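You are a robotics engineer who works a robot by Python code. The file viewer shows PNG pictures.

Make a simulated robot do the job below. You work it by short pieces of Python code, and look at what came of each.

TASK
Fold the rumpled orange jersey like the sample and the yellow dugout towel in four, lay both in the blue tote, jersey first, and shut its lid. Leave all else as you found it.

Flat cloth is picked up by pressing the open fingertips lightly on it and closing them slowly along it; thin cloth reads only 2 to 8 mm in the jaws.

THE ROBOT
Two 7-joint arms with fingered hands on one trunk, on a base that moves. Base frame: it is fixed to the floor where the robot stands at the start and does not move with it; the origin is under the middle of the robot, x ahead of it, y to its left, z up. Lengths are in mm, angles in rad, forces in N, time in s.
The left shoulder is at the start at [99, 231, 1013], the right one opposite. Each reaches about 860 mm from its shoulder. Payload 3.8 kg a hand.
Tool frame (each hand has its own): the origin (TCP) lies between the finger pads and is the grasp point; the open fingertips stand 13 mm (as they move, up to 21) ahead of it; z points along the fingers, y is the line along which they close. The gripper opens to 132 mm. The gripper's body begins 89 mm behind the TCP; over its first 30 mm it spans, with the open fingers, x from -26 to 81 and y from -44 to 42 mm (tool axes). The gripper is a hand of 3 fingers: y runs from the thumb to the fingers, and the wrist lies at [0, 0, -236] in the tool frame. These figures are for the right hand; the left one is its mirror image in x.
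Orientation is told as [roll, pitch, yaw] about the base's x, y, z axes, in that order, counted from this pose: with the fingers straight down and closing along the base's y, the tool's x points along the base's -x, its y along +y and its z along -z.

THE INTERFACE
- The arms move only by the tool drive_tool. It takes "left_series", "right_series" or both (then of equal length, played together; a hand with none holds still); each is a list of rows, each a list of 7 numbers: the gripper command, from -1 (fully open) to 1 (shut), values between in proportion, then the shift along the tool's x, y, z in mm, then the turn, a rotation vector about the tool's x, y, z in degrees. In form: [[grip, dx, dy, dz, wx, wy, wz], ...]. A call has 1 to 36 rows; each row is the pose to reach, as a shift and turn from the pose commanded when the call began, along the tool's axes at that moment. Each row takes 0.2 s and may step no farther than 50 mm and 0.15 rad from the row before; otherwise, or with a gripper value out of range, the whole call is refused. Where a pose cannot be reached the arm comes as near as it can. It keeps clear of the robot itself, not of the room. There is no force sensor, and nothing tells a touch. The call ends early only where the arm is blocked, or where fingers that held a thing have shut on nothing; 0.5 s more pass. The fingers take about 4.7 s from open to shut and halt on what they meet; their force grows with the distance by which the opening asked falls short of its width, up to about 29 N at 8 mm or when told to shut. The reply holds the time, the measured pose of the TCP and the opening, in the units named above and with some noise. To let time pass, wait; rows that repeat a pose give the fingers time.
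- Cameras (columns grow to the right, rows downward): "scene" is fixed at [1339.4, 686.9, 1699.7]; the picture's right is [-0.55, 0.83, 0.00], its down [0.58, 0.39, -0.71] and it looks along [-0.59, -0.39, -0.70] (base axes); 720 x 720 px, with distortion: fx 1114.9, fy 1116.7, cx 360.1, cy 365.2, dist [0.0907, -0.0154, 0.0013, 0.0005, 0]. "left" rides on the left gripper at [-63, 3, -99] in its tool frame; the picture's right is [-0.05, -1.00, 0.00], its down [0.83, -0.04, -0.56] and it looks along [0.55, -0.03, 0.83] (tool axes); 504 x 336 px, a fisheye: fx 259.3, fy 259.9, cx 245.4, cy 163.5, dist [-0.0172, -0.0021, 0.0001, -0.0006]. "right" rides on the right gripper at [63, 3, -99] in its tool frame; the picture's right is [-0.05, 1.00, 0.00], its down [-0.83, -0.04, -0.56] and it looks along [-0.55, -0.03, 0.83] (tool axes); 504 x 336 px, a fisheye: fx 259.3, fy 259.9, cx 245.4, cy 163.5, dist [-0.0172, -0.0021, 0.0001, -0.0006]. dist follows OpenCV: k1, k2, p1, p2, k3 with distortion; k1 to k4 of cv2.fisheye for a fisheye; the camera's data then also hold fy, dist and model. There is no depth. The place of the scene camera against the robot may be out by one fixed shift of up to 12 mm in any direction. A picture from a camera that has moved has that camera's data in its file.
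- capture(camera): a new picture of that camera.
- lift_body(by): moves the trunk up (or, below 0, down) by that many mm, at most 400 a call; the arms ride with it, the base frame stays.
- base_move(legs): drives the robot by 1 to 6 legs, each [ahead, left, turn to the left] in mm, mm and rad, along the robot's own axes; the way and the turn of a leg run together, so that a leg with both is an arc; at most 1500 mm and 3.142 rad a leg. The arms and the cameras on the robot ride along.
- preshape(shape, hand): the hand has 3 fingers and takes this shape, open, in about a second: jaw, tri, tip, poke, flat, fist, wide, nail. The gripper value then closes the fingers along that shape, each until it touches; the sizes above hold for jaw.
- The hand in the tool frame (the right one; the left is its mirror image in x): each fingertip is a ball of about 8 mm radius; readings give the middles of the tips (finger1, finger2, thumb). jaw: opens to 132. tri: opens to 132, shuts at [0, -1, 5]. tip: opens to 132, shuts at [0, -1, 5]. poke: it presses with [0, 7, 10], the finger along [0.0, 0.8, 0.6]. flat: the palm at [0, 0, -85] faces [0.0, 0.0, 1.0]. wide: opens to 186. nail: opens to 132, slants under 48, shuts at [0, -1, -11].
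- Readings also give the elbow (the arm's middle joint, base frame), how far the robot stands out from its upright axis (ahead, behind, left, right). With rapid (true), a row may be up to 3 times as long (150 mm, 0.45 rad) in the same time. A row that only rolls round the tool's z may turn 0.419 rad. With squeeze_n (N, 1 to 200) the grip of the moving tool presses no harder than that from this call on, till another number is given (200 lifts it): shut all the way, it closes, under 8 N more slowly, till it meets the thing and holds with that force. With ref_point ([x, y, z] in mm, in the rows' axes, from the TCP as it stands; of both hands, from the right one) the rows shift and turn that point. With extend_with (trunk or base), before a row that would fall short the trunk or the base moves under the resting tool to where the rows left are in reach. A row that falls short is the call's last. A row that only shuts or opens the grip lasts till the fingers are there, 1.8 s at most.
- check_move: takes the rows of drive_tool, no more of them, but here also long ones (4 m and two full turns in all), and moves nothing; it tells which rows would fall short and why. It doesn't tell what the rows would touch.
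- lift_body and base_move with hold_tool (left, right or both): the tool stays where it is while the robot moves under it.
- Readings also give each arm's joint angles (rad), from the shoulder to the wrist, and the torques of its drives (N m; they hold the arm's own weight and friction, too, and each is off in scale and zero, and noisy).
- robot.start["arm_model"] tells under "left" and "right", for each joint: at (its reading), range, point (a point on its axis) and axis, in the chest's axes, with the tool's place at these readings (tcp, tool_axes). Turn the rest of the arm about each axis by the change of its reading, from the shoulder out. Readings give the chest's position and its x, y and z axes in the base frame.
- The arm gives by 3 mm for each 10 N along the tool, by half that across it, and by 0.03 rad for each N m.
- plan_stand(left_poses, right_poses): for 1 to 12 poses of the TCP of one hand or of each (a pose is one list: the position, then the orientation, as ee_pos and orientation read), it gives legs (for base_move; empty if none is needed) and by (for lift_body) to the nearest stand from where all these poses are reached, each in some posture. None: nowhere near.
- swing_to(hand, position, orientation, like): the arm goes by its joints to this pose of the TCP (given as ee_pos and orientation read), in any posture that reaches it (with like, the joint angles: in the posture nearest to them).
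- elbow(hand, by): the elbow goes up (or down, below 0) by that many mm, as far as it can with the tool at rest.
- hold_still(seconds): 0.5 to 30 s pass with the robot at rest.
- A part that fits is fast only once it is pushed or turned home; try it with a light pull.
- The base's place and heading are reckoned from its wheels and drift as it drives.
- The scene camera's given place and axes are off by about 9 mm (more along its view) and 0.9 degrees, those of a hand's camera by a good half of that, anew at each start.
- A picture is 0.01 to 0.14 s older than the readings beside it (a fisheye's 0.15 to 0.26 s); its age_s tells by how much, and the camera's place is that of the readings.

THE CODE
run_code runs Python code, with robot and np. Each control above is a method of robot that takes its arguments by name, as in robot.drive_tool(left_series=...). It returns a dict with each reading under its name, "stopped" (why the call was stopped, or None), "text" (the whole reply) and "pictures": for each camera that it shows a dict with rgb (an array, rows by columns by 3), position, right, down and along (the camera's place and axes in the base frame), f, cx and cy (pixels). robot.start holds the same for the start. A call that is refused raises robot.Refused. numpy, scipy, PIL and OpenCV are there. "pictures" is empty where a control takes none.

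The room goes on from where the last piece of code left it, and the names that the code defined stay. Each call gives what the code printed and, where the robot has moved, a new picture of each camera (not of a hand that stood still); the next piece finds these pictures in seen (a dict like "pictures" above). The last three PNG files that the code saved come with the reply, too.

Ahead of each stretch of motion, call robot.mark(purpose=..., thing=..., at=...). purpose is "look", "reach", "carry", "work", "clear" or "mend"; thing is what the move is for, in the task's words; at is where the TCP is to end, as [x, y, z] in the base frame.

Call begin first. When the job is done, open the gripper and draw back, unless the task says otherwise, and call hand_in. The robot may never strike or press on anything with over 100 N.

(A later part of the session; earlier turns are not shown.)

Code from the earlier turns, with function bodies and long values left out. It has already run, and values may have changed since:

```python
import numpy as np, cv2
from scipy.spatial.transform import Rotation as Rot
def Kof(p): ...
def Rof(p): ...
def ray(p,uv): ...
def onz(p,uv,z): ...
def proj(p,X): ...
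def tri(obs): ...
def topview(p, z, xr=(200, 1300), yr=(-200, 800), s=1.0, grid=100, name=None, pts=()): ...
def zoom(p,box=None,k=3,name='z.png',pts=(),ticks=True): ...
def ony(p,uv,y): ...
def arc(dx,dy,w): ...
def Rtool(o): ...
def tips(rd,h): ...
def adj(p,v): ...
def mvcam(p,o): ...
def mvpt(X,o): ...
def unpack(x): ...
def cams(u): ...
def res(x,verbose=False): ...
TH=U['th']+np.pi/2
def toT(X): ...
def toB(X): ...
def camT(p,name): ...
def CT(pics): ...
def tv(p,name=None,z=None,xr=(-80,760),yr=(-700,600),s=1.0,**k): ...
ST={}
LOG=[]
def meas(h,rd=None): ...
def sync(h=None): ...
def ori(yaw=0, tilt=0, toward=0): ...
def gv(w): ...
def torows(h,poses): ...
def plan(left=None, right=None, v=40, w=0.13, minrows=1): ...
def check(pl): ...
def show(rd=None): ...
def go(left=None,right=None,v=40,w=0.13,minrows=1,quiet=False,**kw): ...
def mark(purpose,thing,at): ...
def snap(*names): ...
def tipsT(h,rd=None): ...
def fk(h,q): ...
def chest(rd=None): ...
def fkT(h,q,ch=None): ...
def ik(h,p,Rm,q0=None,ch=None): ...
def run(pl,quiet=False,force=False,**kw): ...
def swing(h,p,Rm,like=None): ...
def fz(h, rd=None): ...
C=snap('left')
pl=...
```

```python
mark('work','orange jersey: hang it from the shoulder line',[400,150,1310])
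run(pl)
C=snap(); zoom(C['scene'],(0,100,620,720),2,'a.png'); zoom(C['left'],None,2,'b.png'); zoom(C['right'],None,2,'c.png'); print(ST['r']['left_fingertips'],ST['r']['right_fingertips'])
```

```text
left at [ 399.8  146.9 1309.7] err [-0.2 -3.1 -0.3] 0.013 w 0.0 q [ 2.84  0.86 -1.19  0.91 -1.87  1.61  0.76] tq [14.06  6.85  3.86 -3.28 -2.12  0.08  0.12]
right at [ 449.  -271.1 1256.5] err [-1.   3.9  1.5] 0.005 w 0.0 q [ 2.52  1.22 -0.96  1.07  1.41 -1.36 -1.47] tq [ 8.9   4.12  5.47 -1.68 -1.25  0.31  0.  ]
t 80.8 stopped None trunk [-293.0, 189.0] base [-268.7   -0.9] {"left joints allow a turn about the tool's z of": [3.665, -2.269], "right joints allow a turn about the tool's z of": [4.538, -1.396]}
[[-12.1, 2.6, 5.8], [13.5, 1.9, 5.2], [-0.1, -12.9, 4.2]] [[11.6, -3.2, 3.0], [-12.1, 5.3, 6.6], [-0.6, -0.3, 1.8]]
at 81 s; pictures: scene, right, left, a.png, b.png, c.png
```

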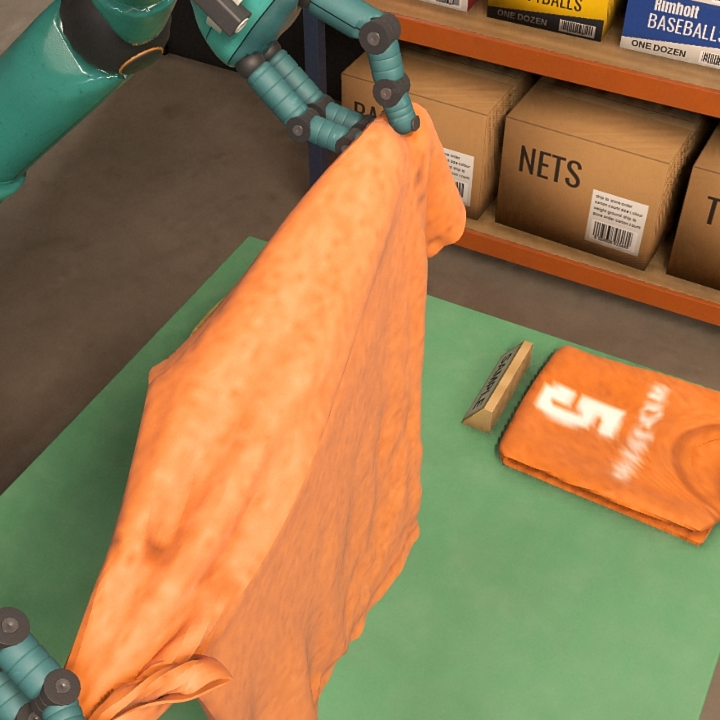

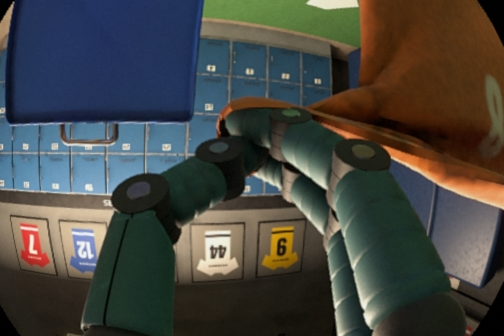

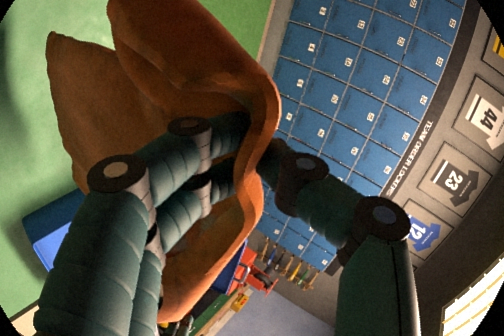

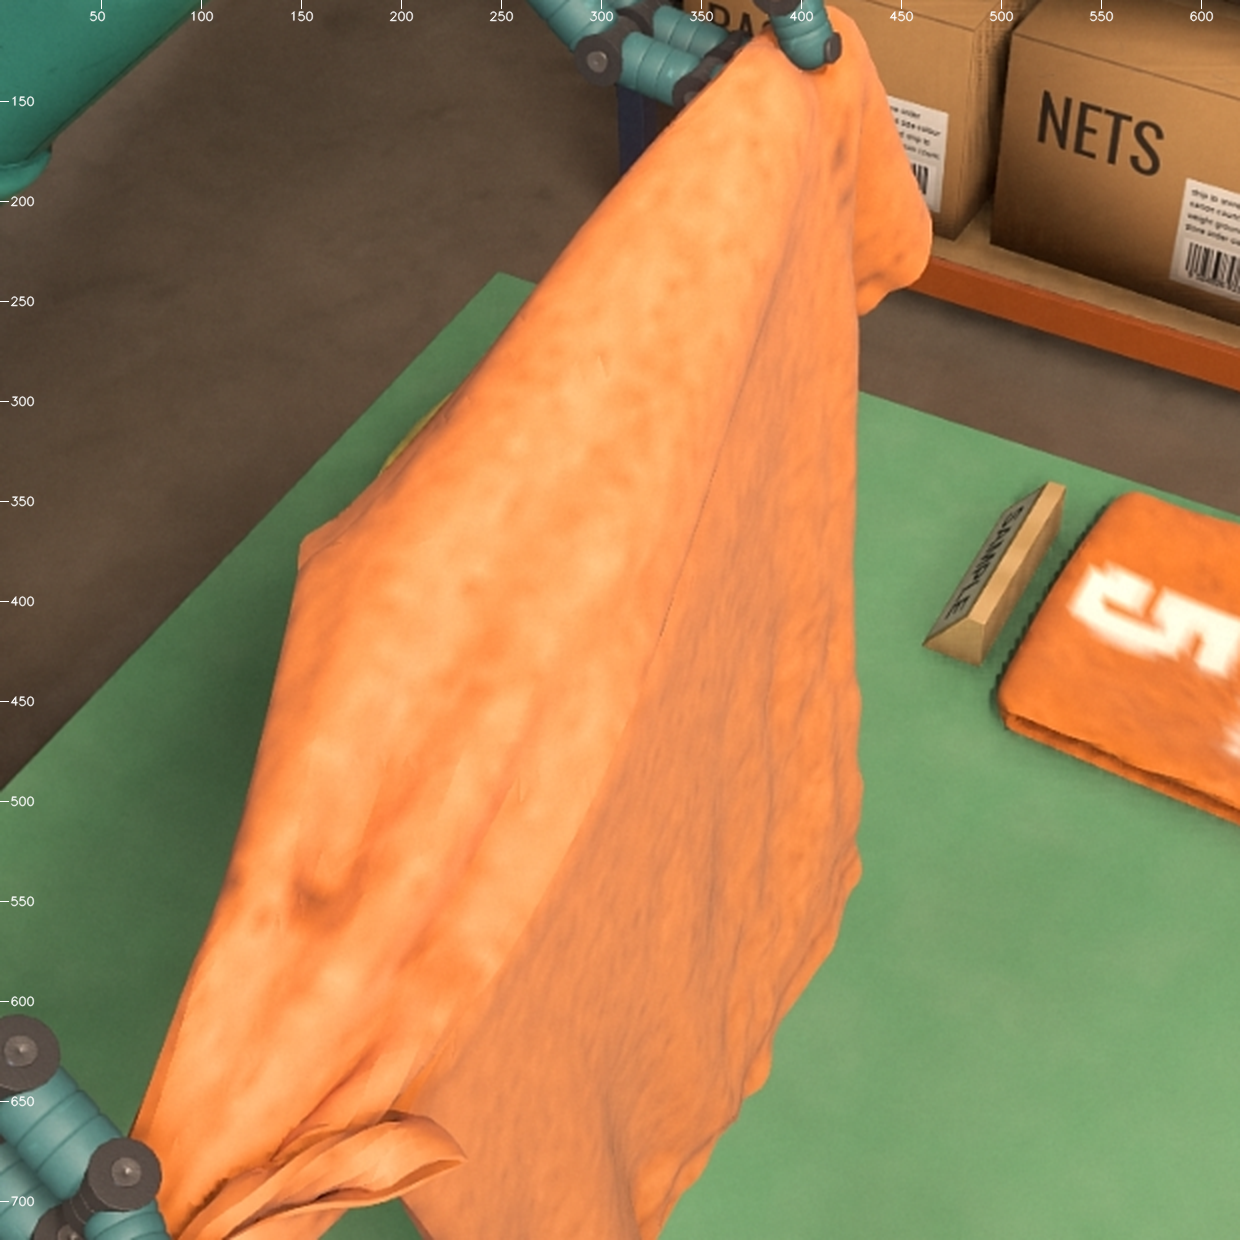

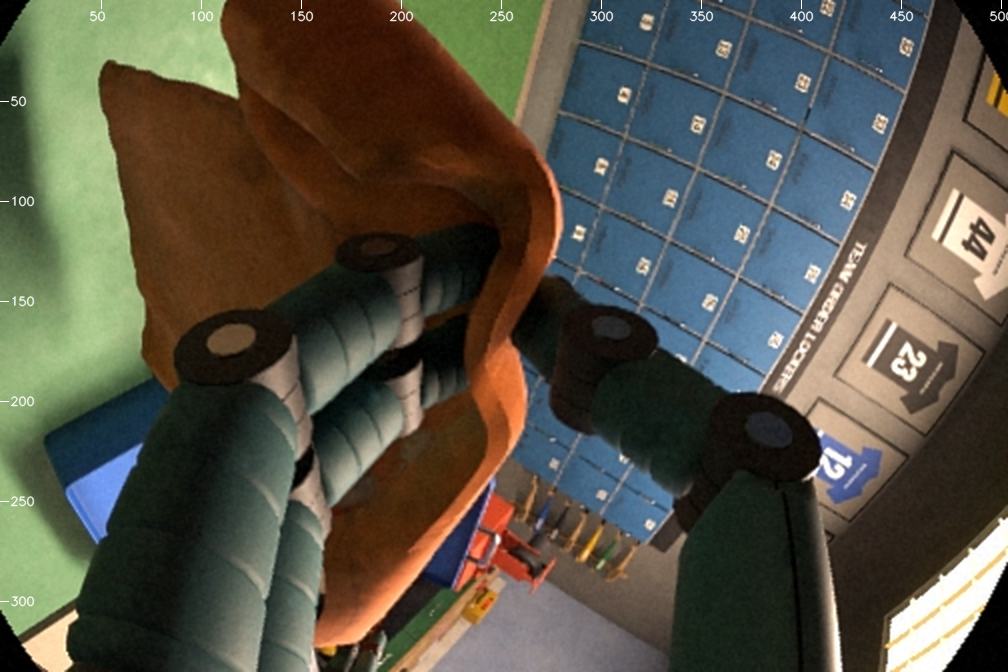

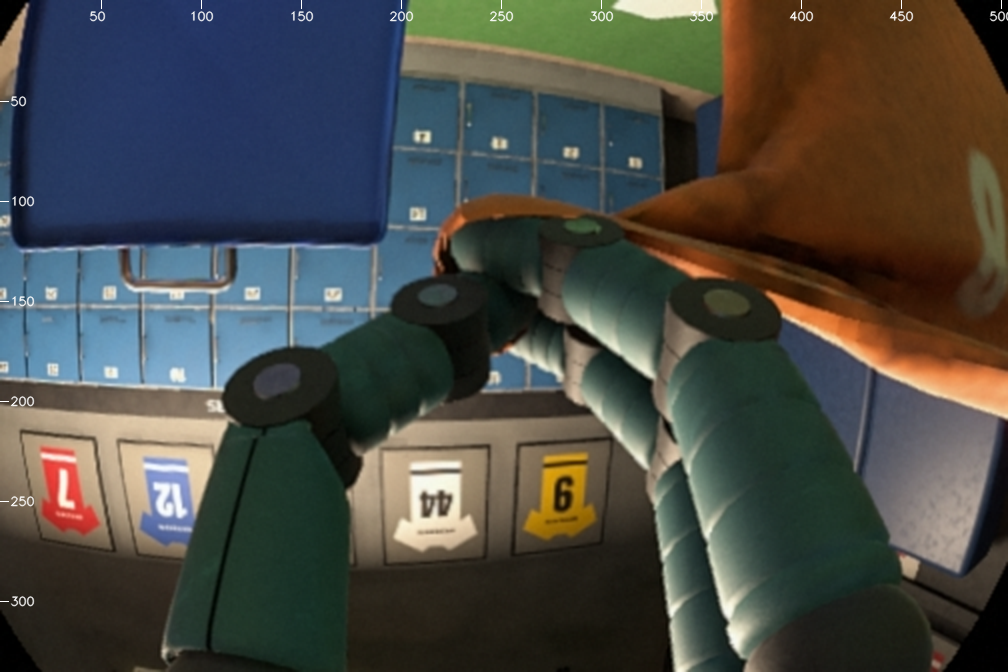

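```python
C10=C
print(tri([(C['left'],(52,32)),(C['scene'],(430,540))]))
pl=plan(left=[([505,150,1280],ori(98,66,0)),([505,150,1215],ori(98,62,0)),([290,128,1010],ori(98,35,0)),([130,111,865],ori(98,12,0)),([70,105,826],ori(98,3,0))],
        right=[([550,-250,1210],ori(20,62,15)),([555,-248,1145],ori(20,60,15)),([375,-266,985],ori(20,45,15)),([240,-282,872],ori(20,25,15)),([183,-288,828],ori(20,15,15))],v=[40,30,38,35,25])
print(len(pl['left']),check(pl))
def joints(pl,st=3):
  for h in pl:
    q=None
    for i,(p,Rm,g) in enumerate(pl[h]):
        q,e=ik(h,p,Rm,q)
        if i%st==st-1 or i==len(pl[h])-1: print(h,p,np.round(q,2).tolist(),round(e,1))
joints(pl)
print([round(float(np.linalg.norm(a[0]-b[0]))) for a,b in zip(pl['left'],pl['right'])])
```

```text
(array([439.1, 148.6, 891.4]), [4.5, 4.5])
25 every row is in reach
left fingertips at the last pose, as now bent (base frame): [[849.0, 37.0, 820.0], [872.0, 43.0, 821.0], [856.0, 55.0, 823.0]]
right fingertips at the last pose, as now bent (base frame): [[1244.0, 189.0, 823.0], [1227.0, 208.0, 825.0], [1237.0, 198.0, 826.0]]
left [ 504.4  150.  1282.9] [2.7, 0.79, -1.24, 0.76, -2.0, 1.25, 0.7] 0.0
left [ 504.5  149.9 1207.4] [2.59, 0.89, -1.25, 1.03, -2.0, 1.27, 0.85] 0.0
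left [ 456.5  145.1 1135.7] [2.52, 1.01, -1.25, 1.32, -1.92, 1.41, 1.01] 0.0
left [ 365.6  135.8 1067.7] [2.48, 1.13, -1.24, 1.71, -1.8, 1.55, 1.25] 0.0
left [ 281.5  127.1 1002.1] [2.43, 1.2, -1.23, 1.99, -1.66, 1.62, 1.46] 0.0
left [211.  119.6 935. ] [2.37, 1.21, -1.24, 2.18, -1.54, 1.62, 1.64] 0.0
left [144.3 112.5 875.9] [2.3, 1.19, -1.27, 2.33, -1.45, 1.57, 1.8] 0.0
left [ 87.1 106.7 835.9] [2.24, 1.14, -1.29, 2.42, -1.39, 1.52, 1.92] 0.0
left [ 70. 105. 826.] [2.23, 1.13, -1.3, 2.45, -1.37, 1.5, 1.95] 0.0
right [ 548.7 -250.4 1213.8] [2.49, 0.95, -0.99, 0.62, 1.38, -1.14, -1.69] 0.0
right [ 554.6 -248.  1138.3] [2.31, 1.05, -1.0, 0.88, 1.37, -1.08, -1.54] 0.0
right [ 514.4 -251.9 1079.6] [2.19, 1.21, -1.02, 1.21, 1.37, -1.12, -1.37] 0.0
right [ 438.4 -259.4 1028.5] [2.09, 1.43, -1.02, 1.61, 1.4, -1.15, -1.17] 0.0
right [ 367.9 -266.8  978.9] [2.01, 1.6, -1.03, 1.89, 1.44, -1.16, -1.04] 0.0
right [ 309.4 -273.7  929.1] [1.96, 1.7, -1.05, 2.05, 1.52, -1.2, -0.99] 0.0
right [ 252.8 -280.6  882.2] [1.91, 1.77, -1.09, 2.19, 1.58, -1.23, -0.96] 0.0
right [ 199.8 -286.3  840.7] [1.87, 1.81, -1.13, 2.29, 1.63, -1.28, -0.93] 0.0
right [ 183. -288.  828.] [1.85, 1.82, -1.14, 2.31, 1.64, -1.29, -0.92] 0.0
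[421, 413, 409, 408, 408, 407, 406, 406, 405, 405, 404, 404, 404, 404, 404, 404, 405, 405, 406, 407, 408, 408, 409, 409, 409]
at 83 s; pictures: scene
```

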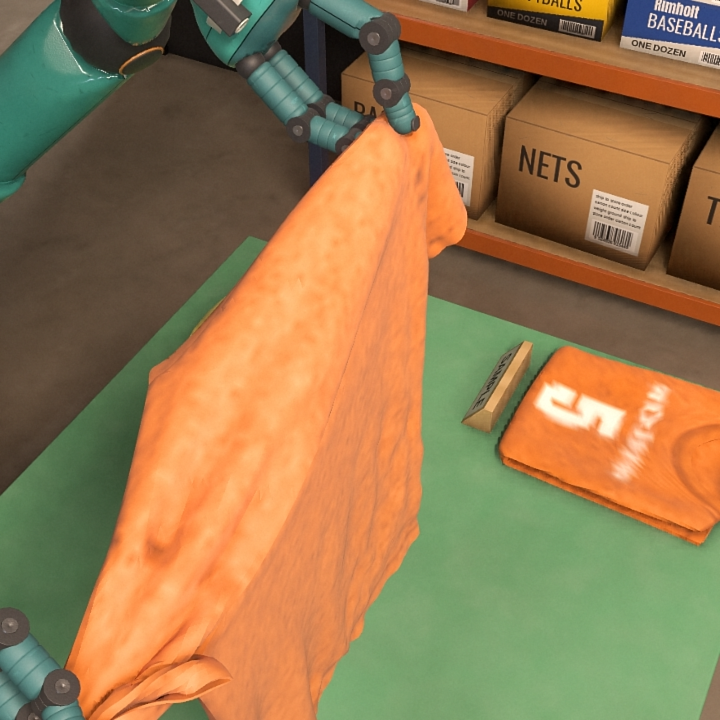

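```python
pl=plan(left=[([500,150,1275],ori(98,66,0)),([490,149,1210],ori(98,58,0)),([290,128,1010],ori(98,30,0)),([130,111,865],ori(98,8,0)),([70,105,826],ori(98,0,0))],
        right=[([545,-252,1205],ori(20,60,15)),([540,-252,1140],ori(20,52,15)),([375,-268,985],ori(20,28,15)),([240,-283,872],ori(20,8,15)),([183,-289,828],ori(20,0,15))],v=[35,25,35,32,22])
mark('work','orange jersey: lay it flat, face down',[70,105,826])
run(pl)
C=snap(); tv(C['scene'],'a.png',xr=(-20,700),yr=(-330,400),s=1.4,grid=50); zoom(C['left'],None,2,'b.png'); zoom(C['right'],None,2,'c.png')
```

```text
left at [ 72.  103.4 826.9] err [ 2.  -1.6  0.9] 0.011 w 0.0 q [ 2.2   1.13 -1.27  2.4  -1.33  1.52  1.9 ] tq [11.73  3.32  5.54 -1.7   0.53  0.8   0.06]
right at [ 183.1 -287.5  830. ] err [0.1 1.5 2. ] 0.007 w 0.0 q [ 1.92  1.64 -1.16  2.1   1.79 -1.57 -0.97] tq [ 6.75  4.97  8.52 -1.49 -0.38 -0.66  0.07]
t 88.7 stopped None trunk [-293.0, 189.0] base [-268.7   -0.9] {"left joints allow a turn about the tool's z of": [4.887, -1.047], "right joints allow a turn about the tool's z of": [3.84, -1.92]}
at 89 s; pictures: scene, right, left, a.png, b.png, c.png
```

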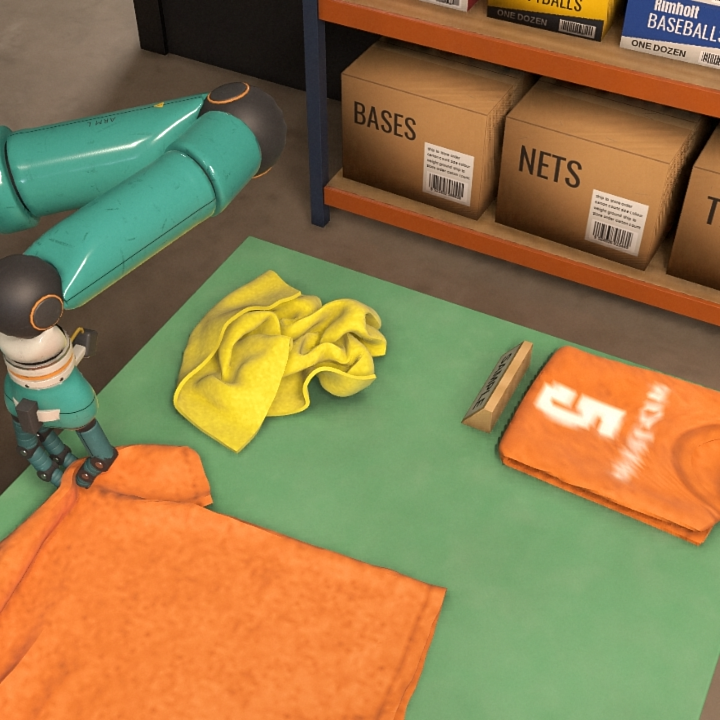

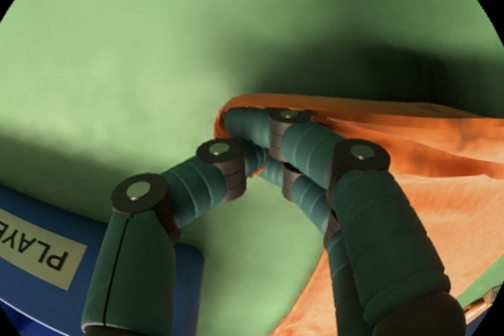

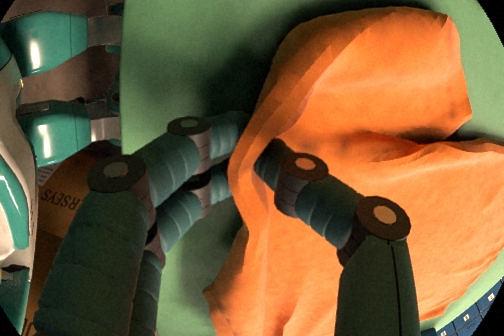

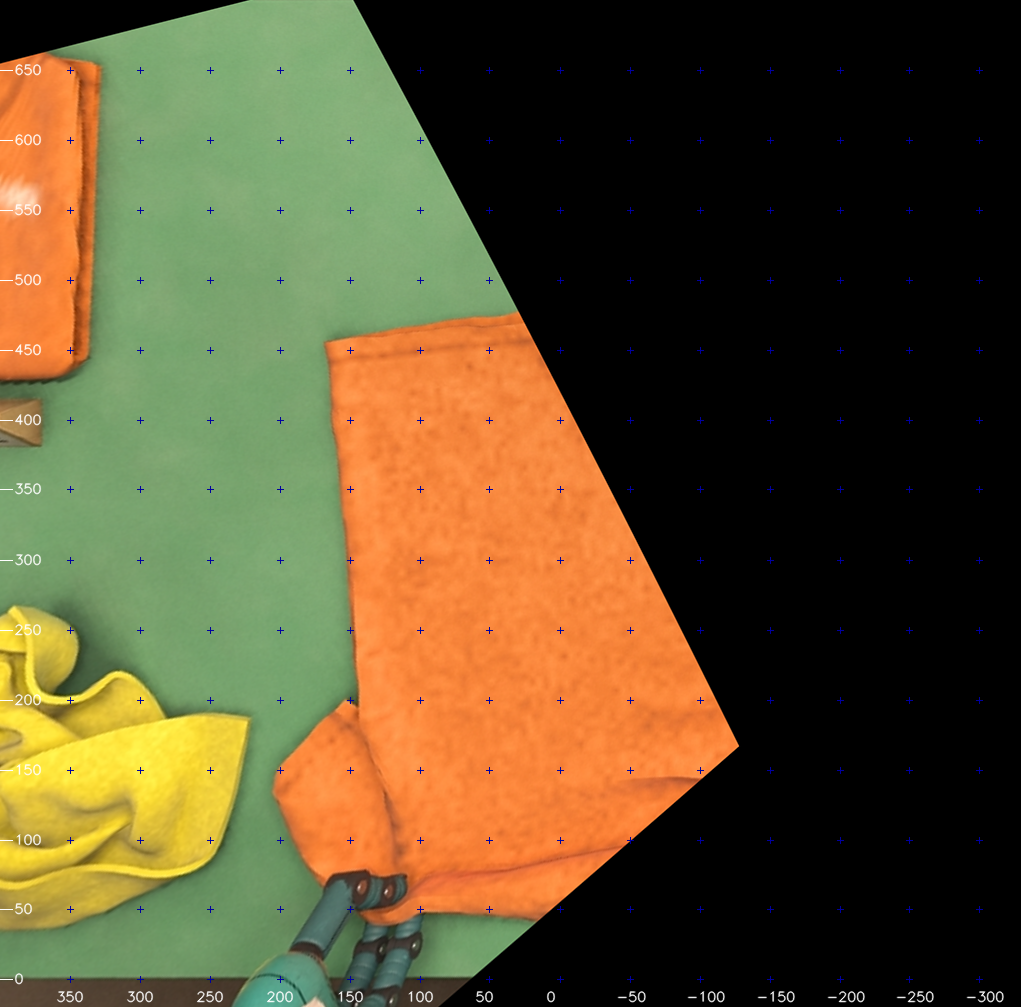

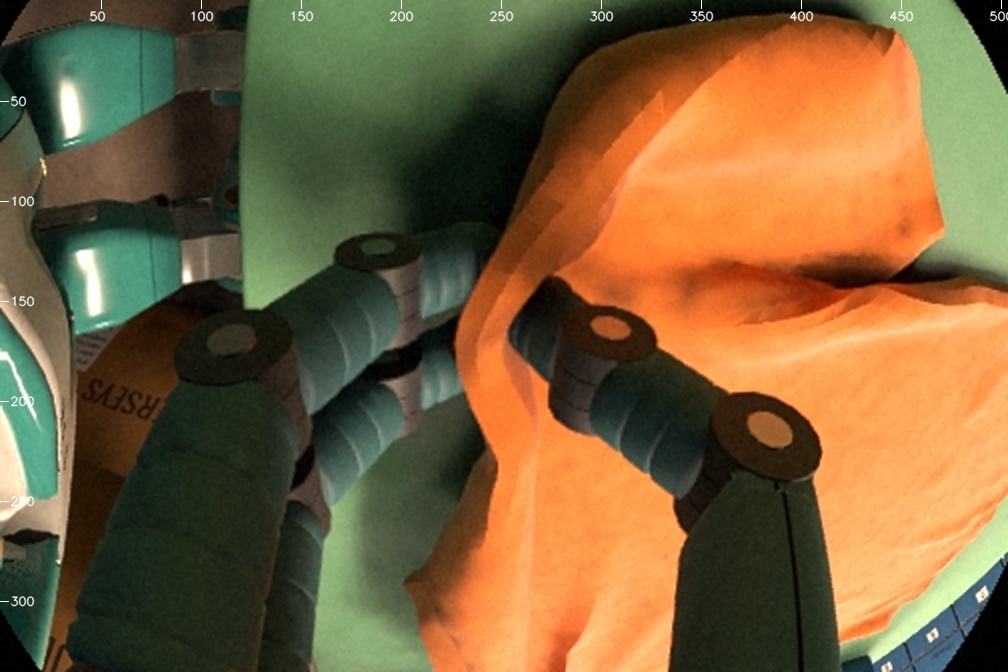

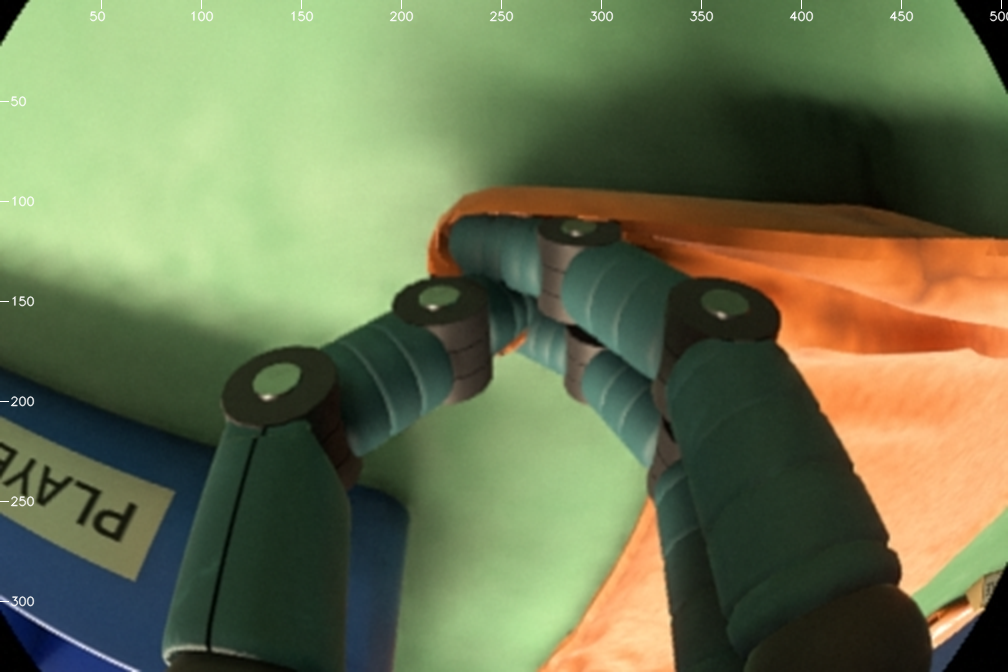

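```python
mark('clear','orange jersey',[250,-200,1040])
go(left=[([68,105,826],)],right=[([178,-277,826],ori(0))],quiet=True)
go(left=[(None,None,gv(44))],right=[(None,None,gv(44))],quiet=True)
go(left=[([62,106,880],None),([200,110,1030],ori(90),gv(50))],right=[([180,-285,880],None),([260,-200,1030],ori(90),gv(50))],v=[25,40])
C=snap(); C11=C
tv(C['scene'],'a.png',xr=(-20,600),yr=(-380,300),s=1.6,grid=50); tv(C['left'],'b.png',xr=(-20,600),yr=(-380,300),s=1.6,grid=50); tv(C['right'],'c.png',xr=(-20,600),yr=(-380,300),s=1.6,grid=50)
```

```text
left at [ 200.3  109.9 1029.9] err [ 0.3 -0.1 -0.1] 0.005 w 50.2 q [ 2.55  1.06 -1.26  1.63 -1.07  1.89  1.24] tq [13.97  3.27  6.44 -2.52  0.02  0.03  0.04]
right at [ 259.9 -198.7 1030.1] err [-0.1  1.3  0.1] 0.004 w 49.8 q [ 2.55  1.2  -1.38  1.47  2.   -1.92 -2.24] tq [ 9.78  0.34  8.35 -1.64 -0.01  0.19  0.12]
t 95.6 stopped None trunk [-293.0, 189.0] base [-268.7   -0.9] {"left joints allow a turn about the tool's z of": [4.189, -1.92], "right joints allow a turn about the tool's z of": [5.411, -0.698]}
at 96 s; pictures: scene, right, left, a.png, b.png, c.png
```

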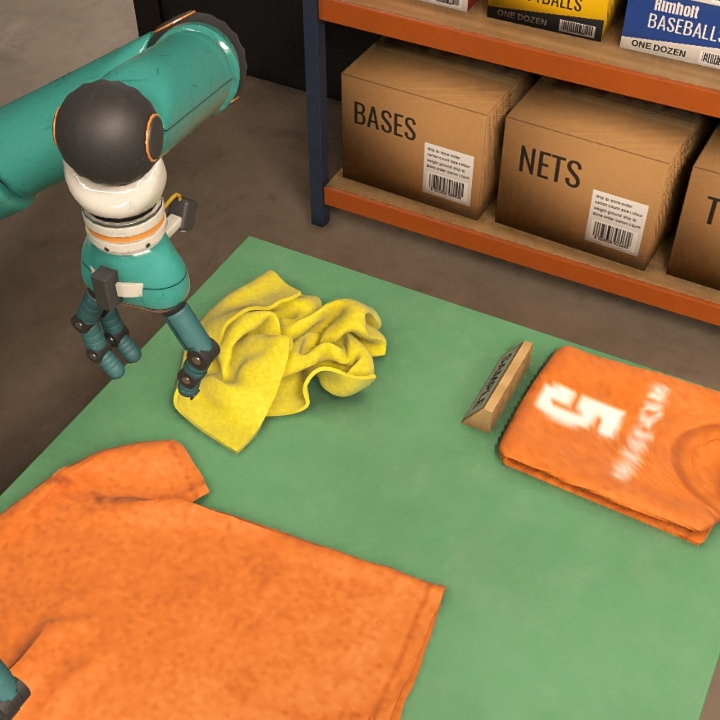

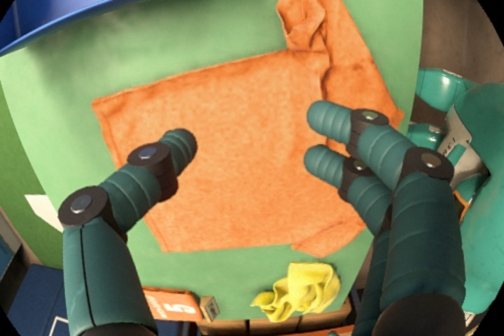

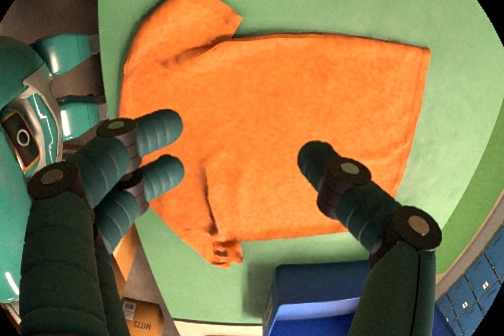

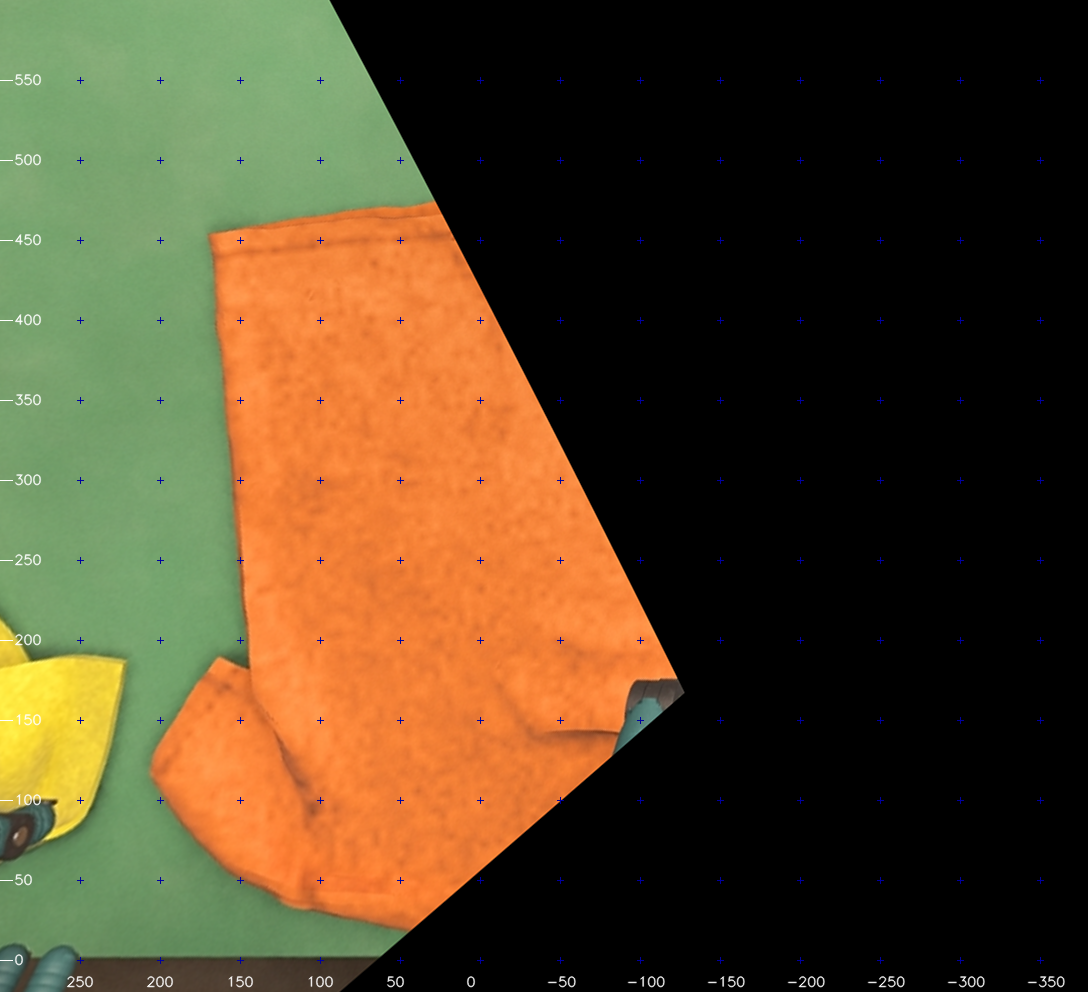

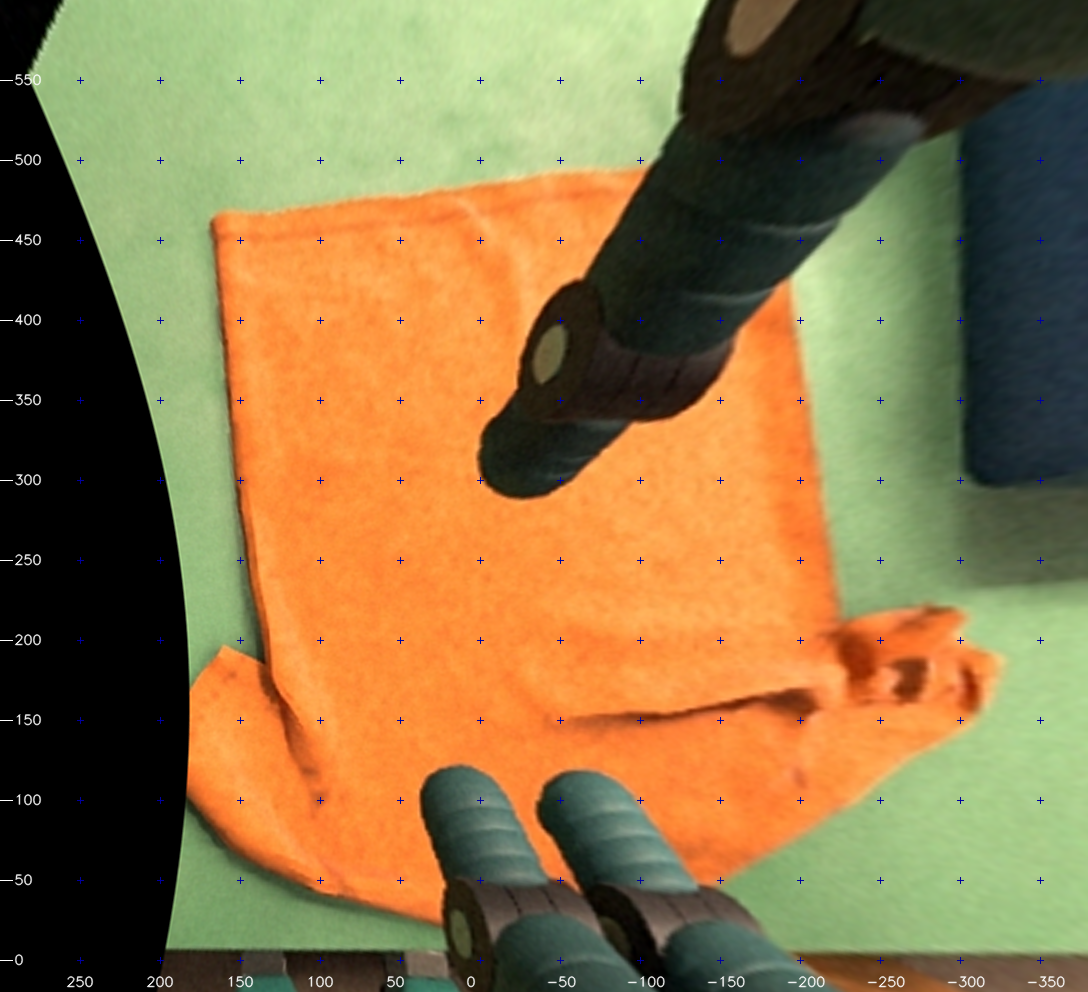

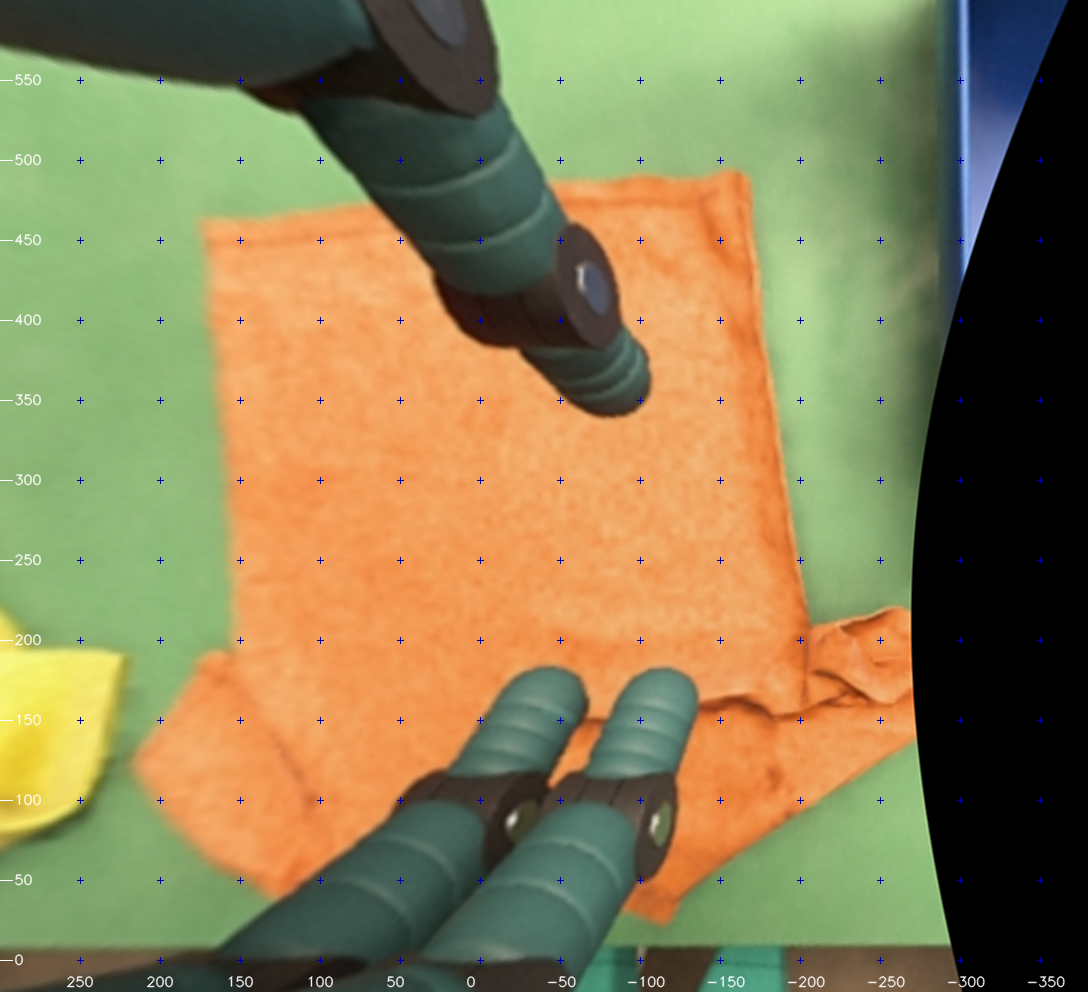

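```python
ZT=804.
def chest_at(dx=0,dy=0,dth=0):
    c,A=chest(); b=toT([*ST['r']['robot x, y, heading'][:2],0]); Rz=Rot.from_euler('z',dth).as_matrix()
    return b+Rz@(c-b)+[dx,dy,0],Rz@A
for dth in(-0.25,-0.3,-0.35):
    ch=chest_at(dth=dth)
    for h,p,o in(('left',[455,-158,819],ori(186,18,6)),('left',[455,-158,819],ori(6,18,6)),('left',[450,-95,900],ori(186,18,6)),('right',[170,-295,816],ori(35)),('right',[130,15,830],ori(-23,15,90))):
        q,e=ik(h,p,o,ch=ch); print(dth,h,np.round(q,2).tolist(),round(e,1))
zoom(C11['right'],(240,0,440,130),6,'a.png'); zoom(C11['left'],(170,200,290,290),8,'b.png')
```

```text
-0.25 left [2.3, 0.29, -1.63, 0.4, -1.49, 1.38, 2.54] 0.1
-0.25 left [2.29, 0.29, -1.61, 0.41, -1.51, 1.39, -0.6] 0.4
-0.25 left [2.4, 0.61, -1.57, 0.83, -1.52, 1.49, 2.65] 0.0
-0.25 right [2.25, 1.28, -1.53, 1.93, 1.8, -1.45, -1.31] 0.0
-0.25 right [2.55, 0.66, -1.67, 1.88, 2.0, -0.99, 0.22] 0.1
-0.3 left [2.29, 0.45, -1.61, 0.65, -1.54, 1.38, 2.66] 0.0
-0.3 left [2.28, 0.46, -1.6, 0.65, -1.55, 1.39, -0.48] 0.2
-0.3 left [2.38, 0.72, -1.55, 0.95, -1.54, 1.5, 2.71] 0.0
-0.3 right [2.25, 1.2, -1.53, 1.88, 1.8, -1.45, -1.33] 0.0
-0.3 right [2.59, 0.59, -1.7, 1.83, 2.05, -0.96, 0.16] 0.1
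-0.35 left [2.27, 0.58, -1.59, 0.8, -1.57, 1.39, 2.74] 0.0
-0.35 left [2.27, 0.58, -1.6, 0.8, -1.57, 1.39, -0.4] 0.1
-0.35 left [2.37, 0.82, -1.54, 1.05, -1.56, 1.52, 2.75] 0.0
-0.35 right [2.26, 1.12, -1.52, 1.83, 1.8, -1.46, -1.35] 0.0
-0.35 right [2.63, 0.53, -1.72, 1.78, 2.11, -0.94, 0.09] 0.1
at 96 s; pictures: a.png, b.png
```

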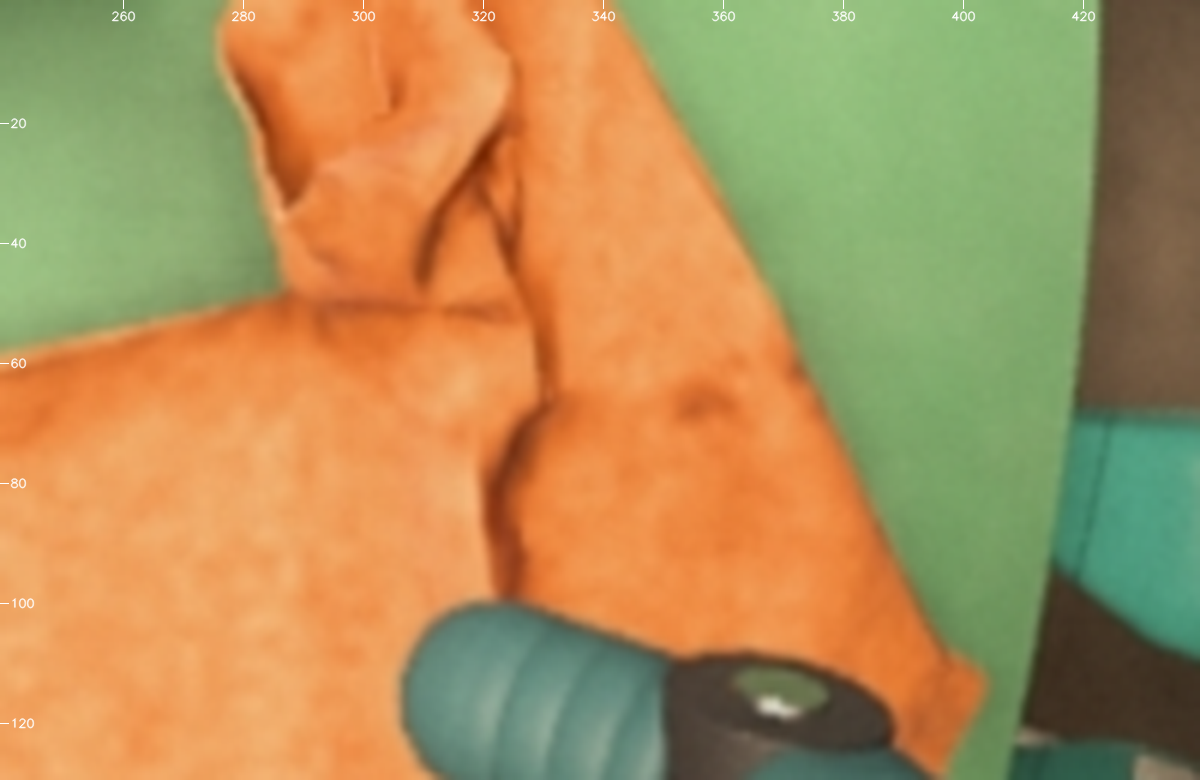

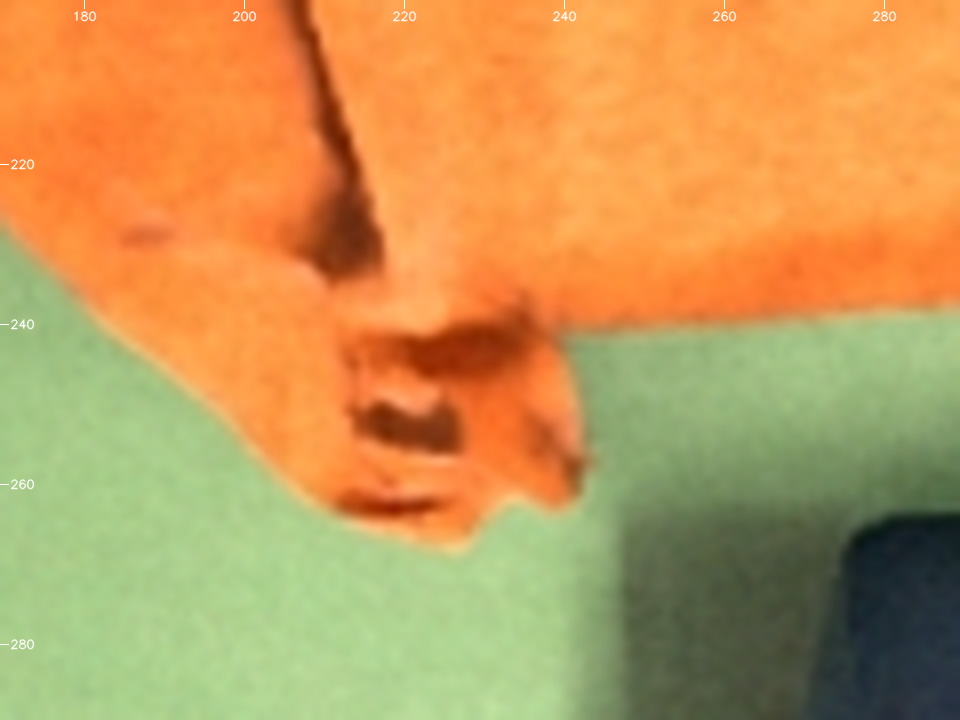

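```python
def base(legs,**kw):
    rd=robot.base_move(legs=legs,**kw); ST['r']=rd; LOG.append(rd); sync(); show(); print('heading T',round(rd['robot x, y, heading'][2]-TH,3)); return rd
mark('reach','right side of the orange jersey (hem and sleeve)',[455,-158,880])
base([[0,0,-0.35]])
go(left=[([450,-150,885],ori(186,18,6),gv(50))],right=[([165,-285,895],ori(40),gv(50))],w=0.145)
C=snap(); C12=C
tv(C['left'],'a.png',xr=(250,560),yr=(-340,30),s=3,grid=25); tv(C['right'],'b.png',xr=(0,300),yr=(-380,-20),s=3,grid=25); zoom(C['right'],(100,0,420,300),3.5,'c.png')
```

```text
left at [ 209.3  -57.3 1030.2] err [0. 0. 0.] 0.0 w 50.2 q [ 2.55  1.06 -1.26  1.63 -1.07  1.89  1.24] tq [13.36  3.02  6.5  -2.72  0.05 -0.06  0.03]
right at [ 159.8 -368.1 1029.8] err [0. 0. 0.] 0.0 w 49.8 q [ 2.55  1.21 -1.38  1.47  2.   -1.92 -2.24] tq [10.44 -0.5   8.12 -2.1  -0.05 -0.03  0.08]
t 97.2 stopped None trunk [-294.0, 188.0] base [-266.5    3.4] {}
heading T -0.343
left at [ 449.6 -150.2  884.1] err [-0.4 -0.2 -0.9] 0.006 w 50.2 q [ 2.38  0.62 -1.59  0.8  -1.51  1.49  2.71] tq [19.58  5.34  4.97 -2.18 -0.27 -0.27  0.07]
right at [ 164.2 -285.2  895. ] err [-0.8 -0.2 -0. ] 0.004 w 49.8 q [ 2.4   1.13 -1.48  1.78  1.93 -1.58 -1.44] tq [10.46  2.11  9.26 -1.76  0.05  0.11  0.01]
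t 100.6 stopped None trunk [-294.0, 188.0] base [-266.5    3.3] {"left joints allow a turn about the tool's z of": [5.585, -0.175], "right joints allow a turn about the tool's z of": [4.712, -1.571]}
at 101 s; pictures: scene, right, left, a.png, b.png, c.png
```

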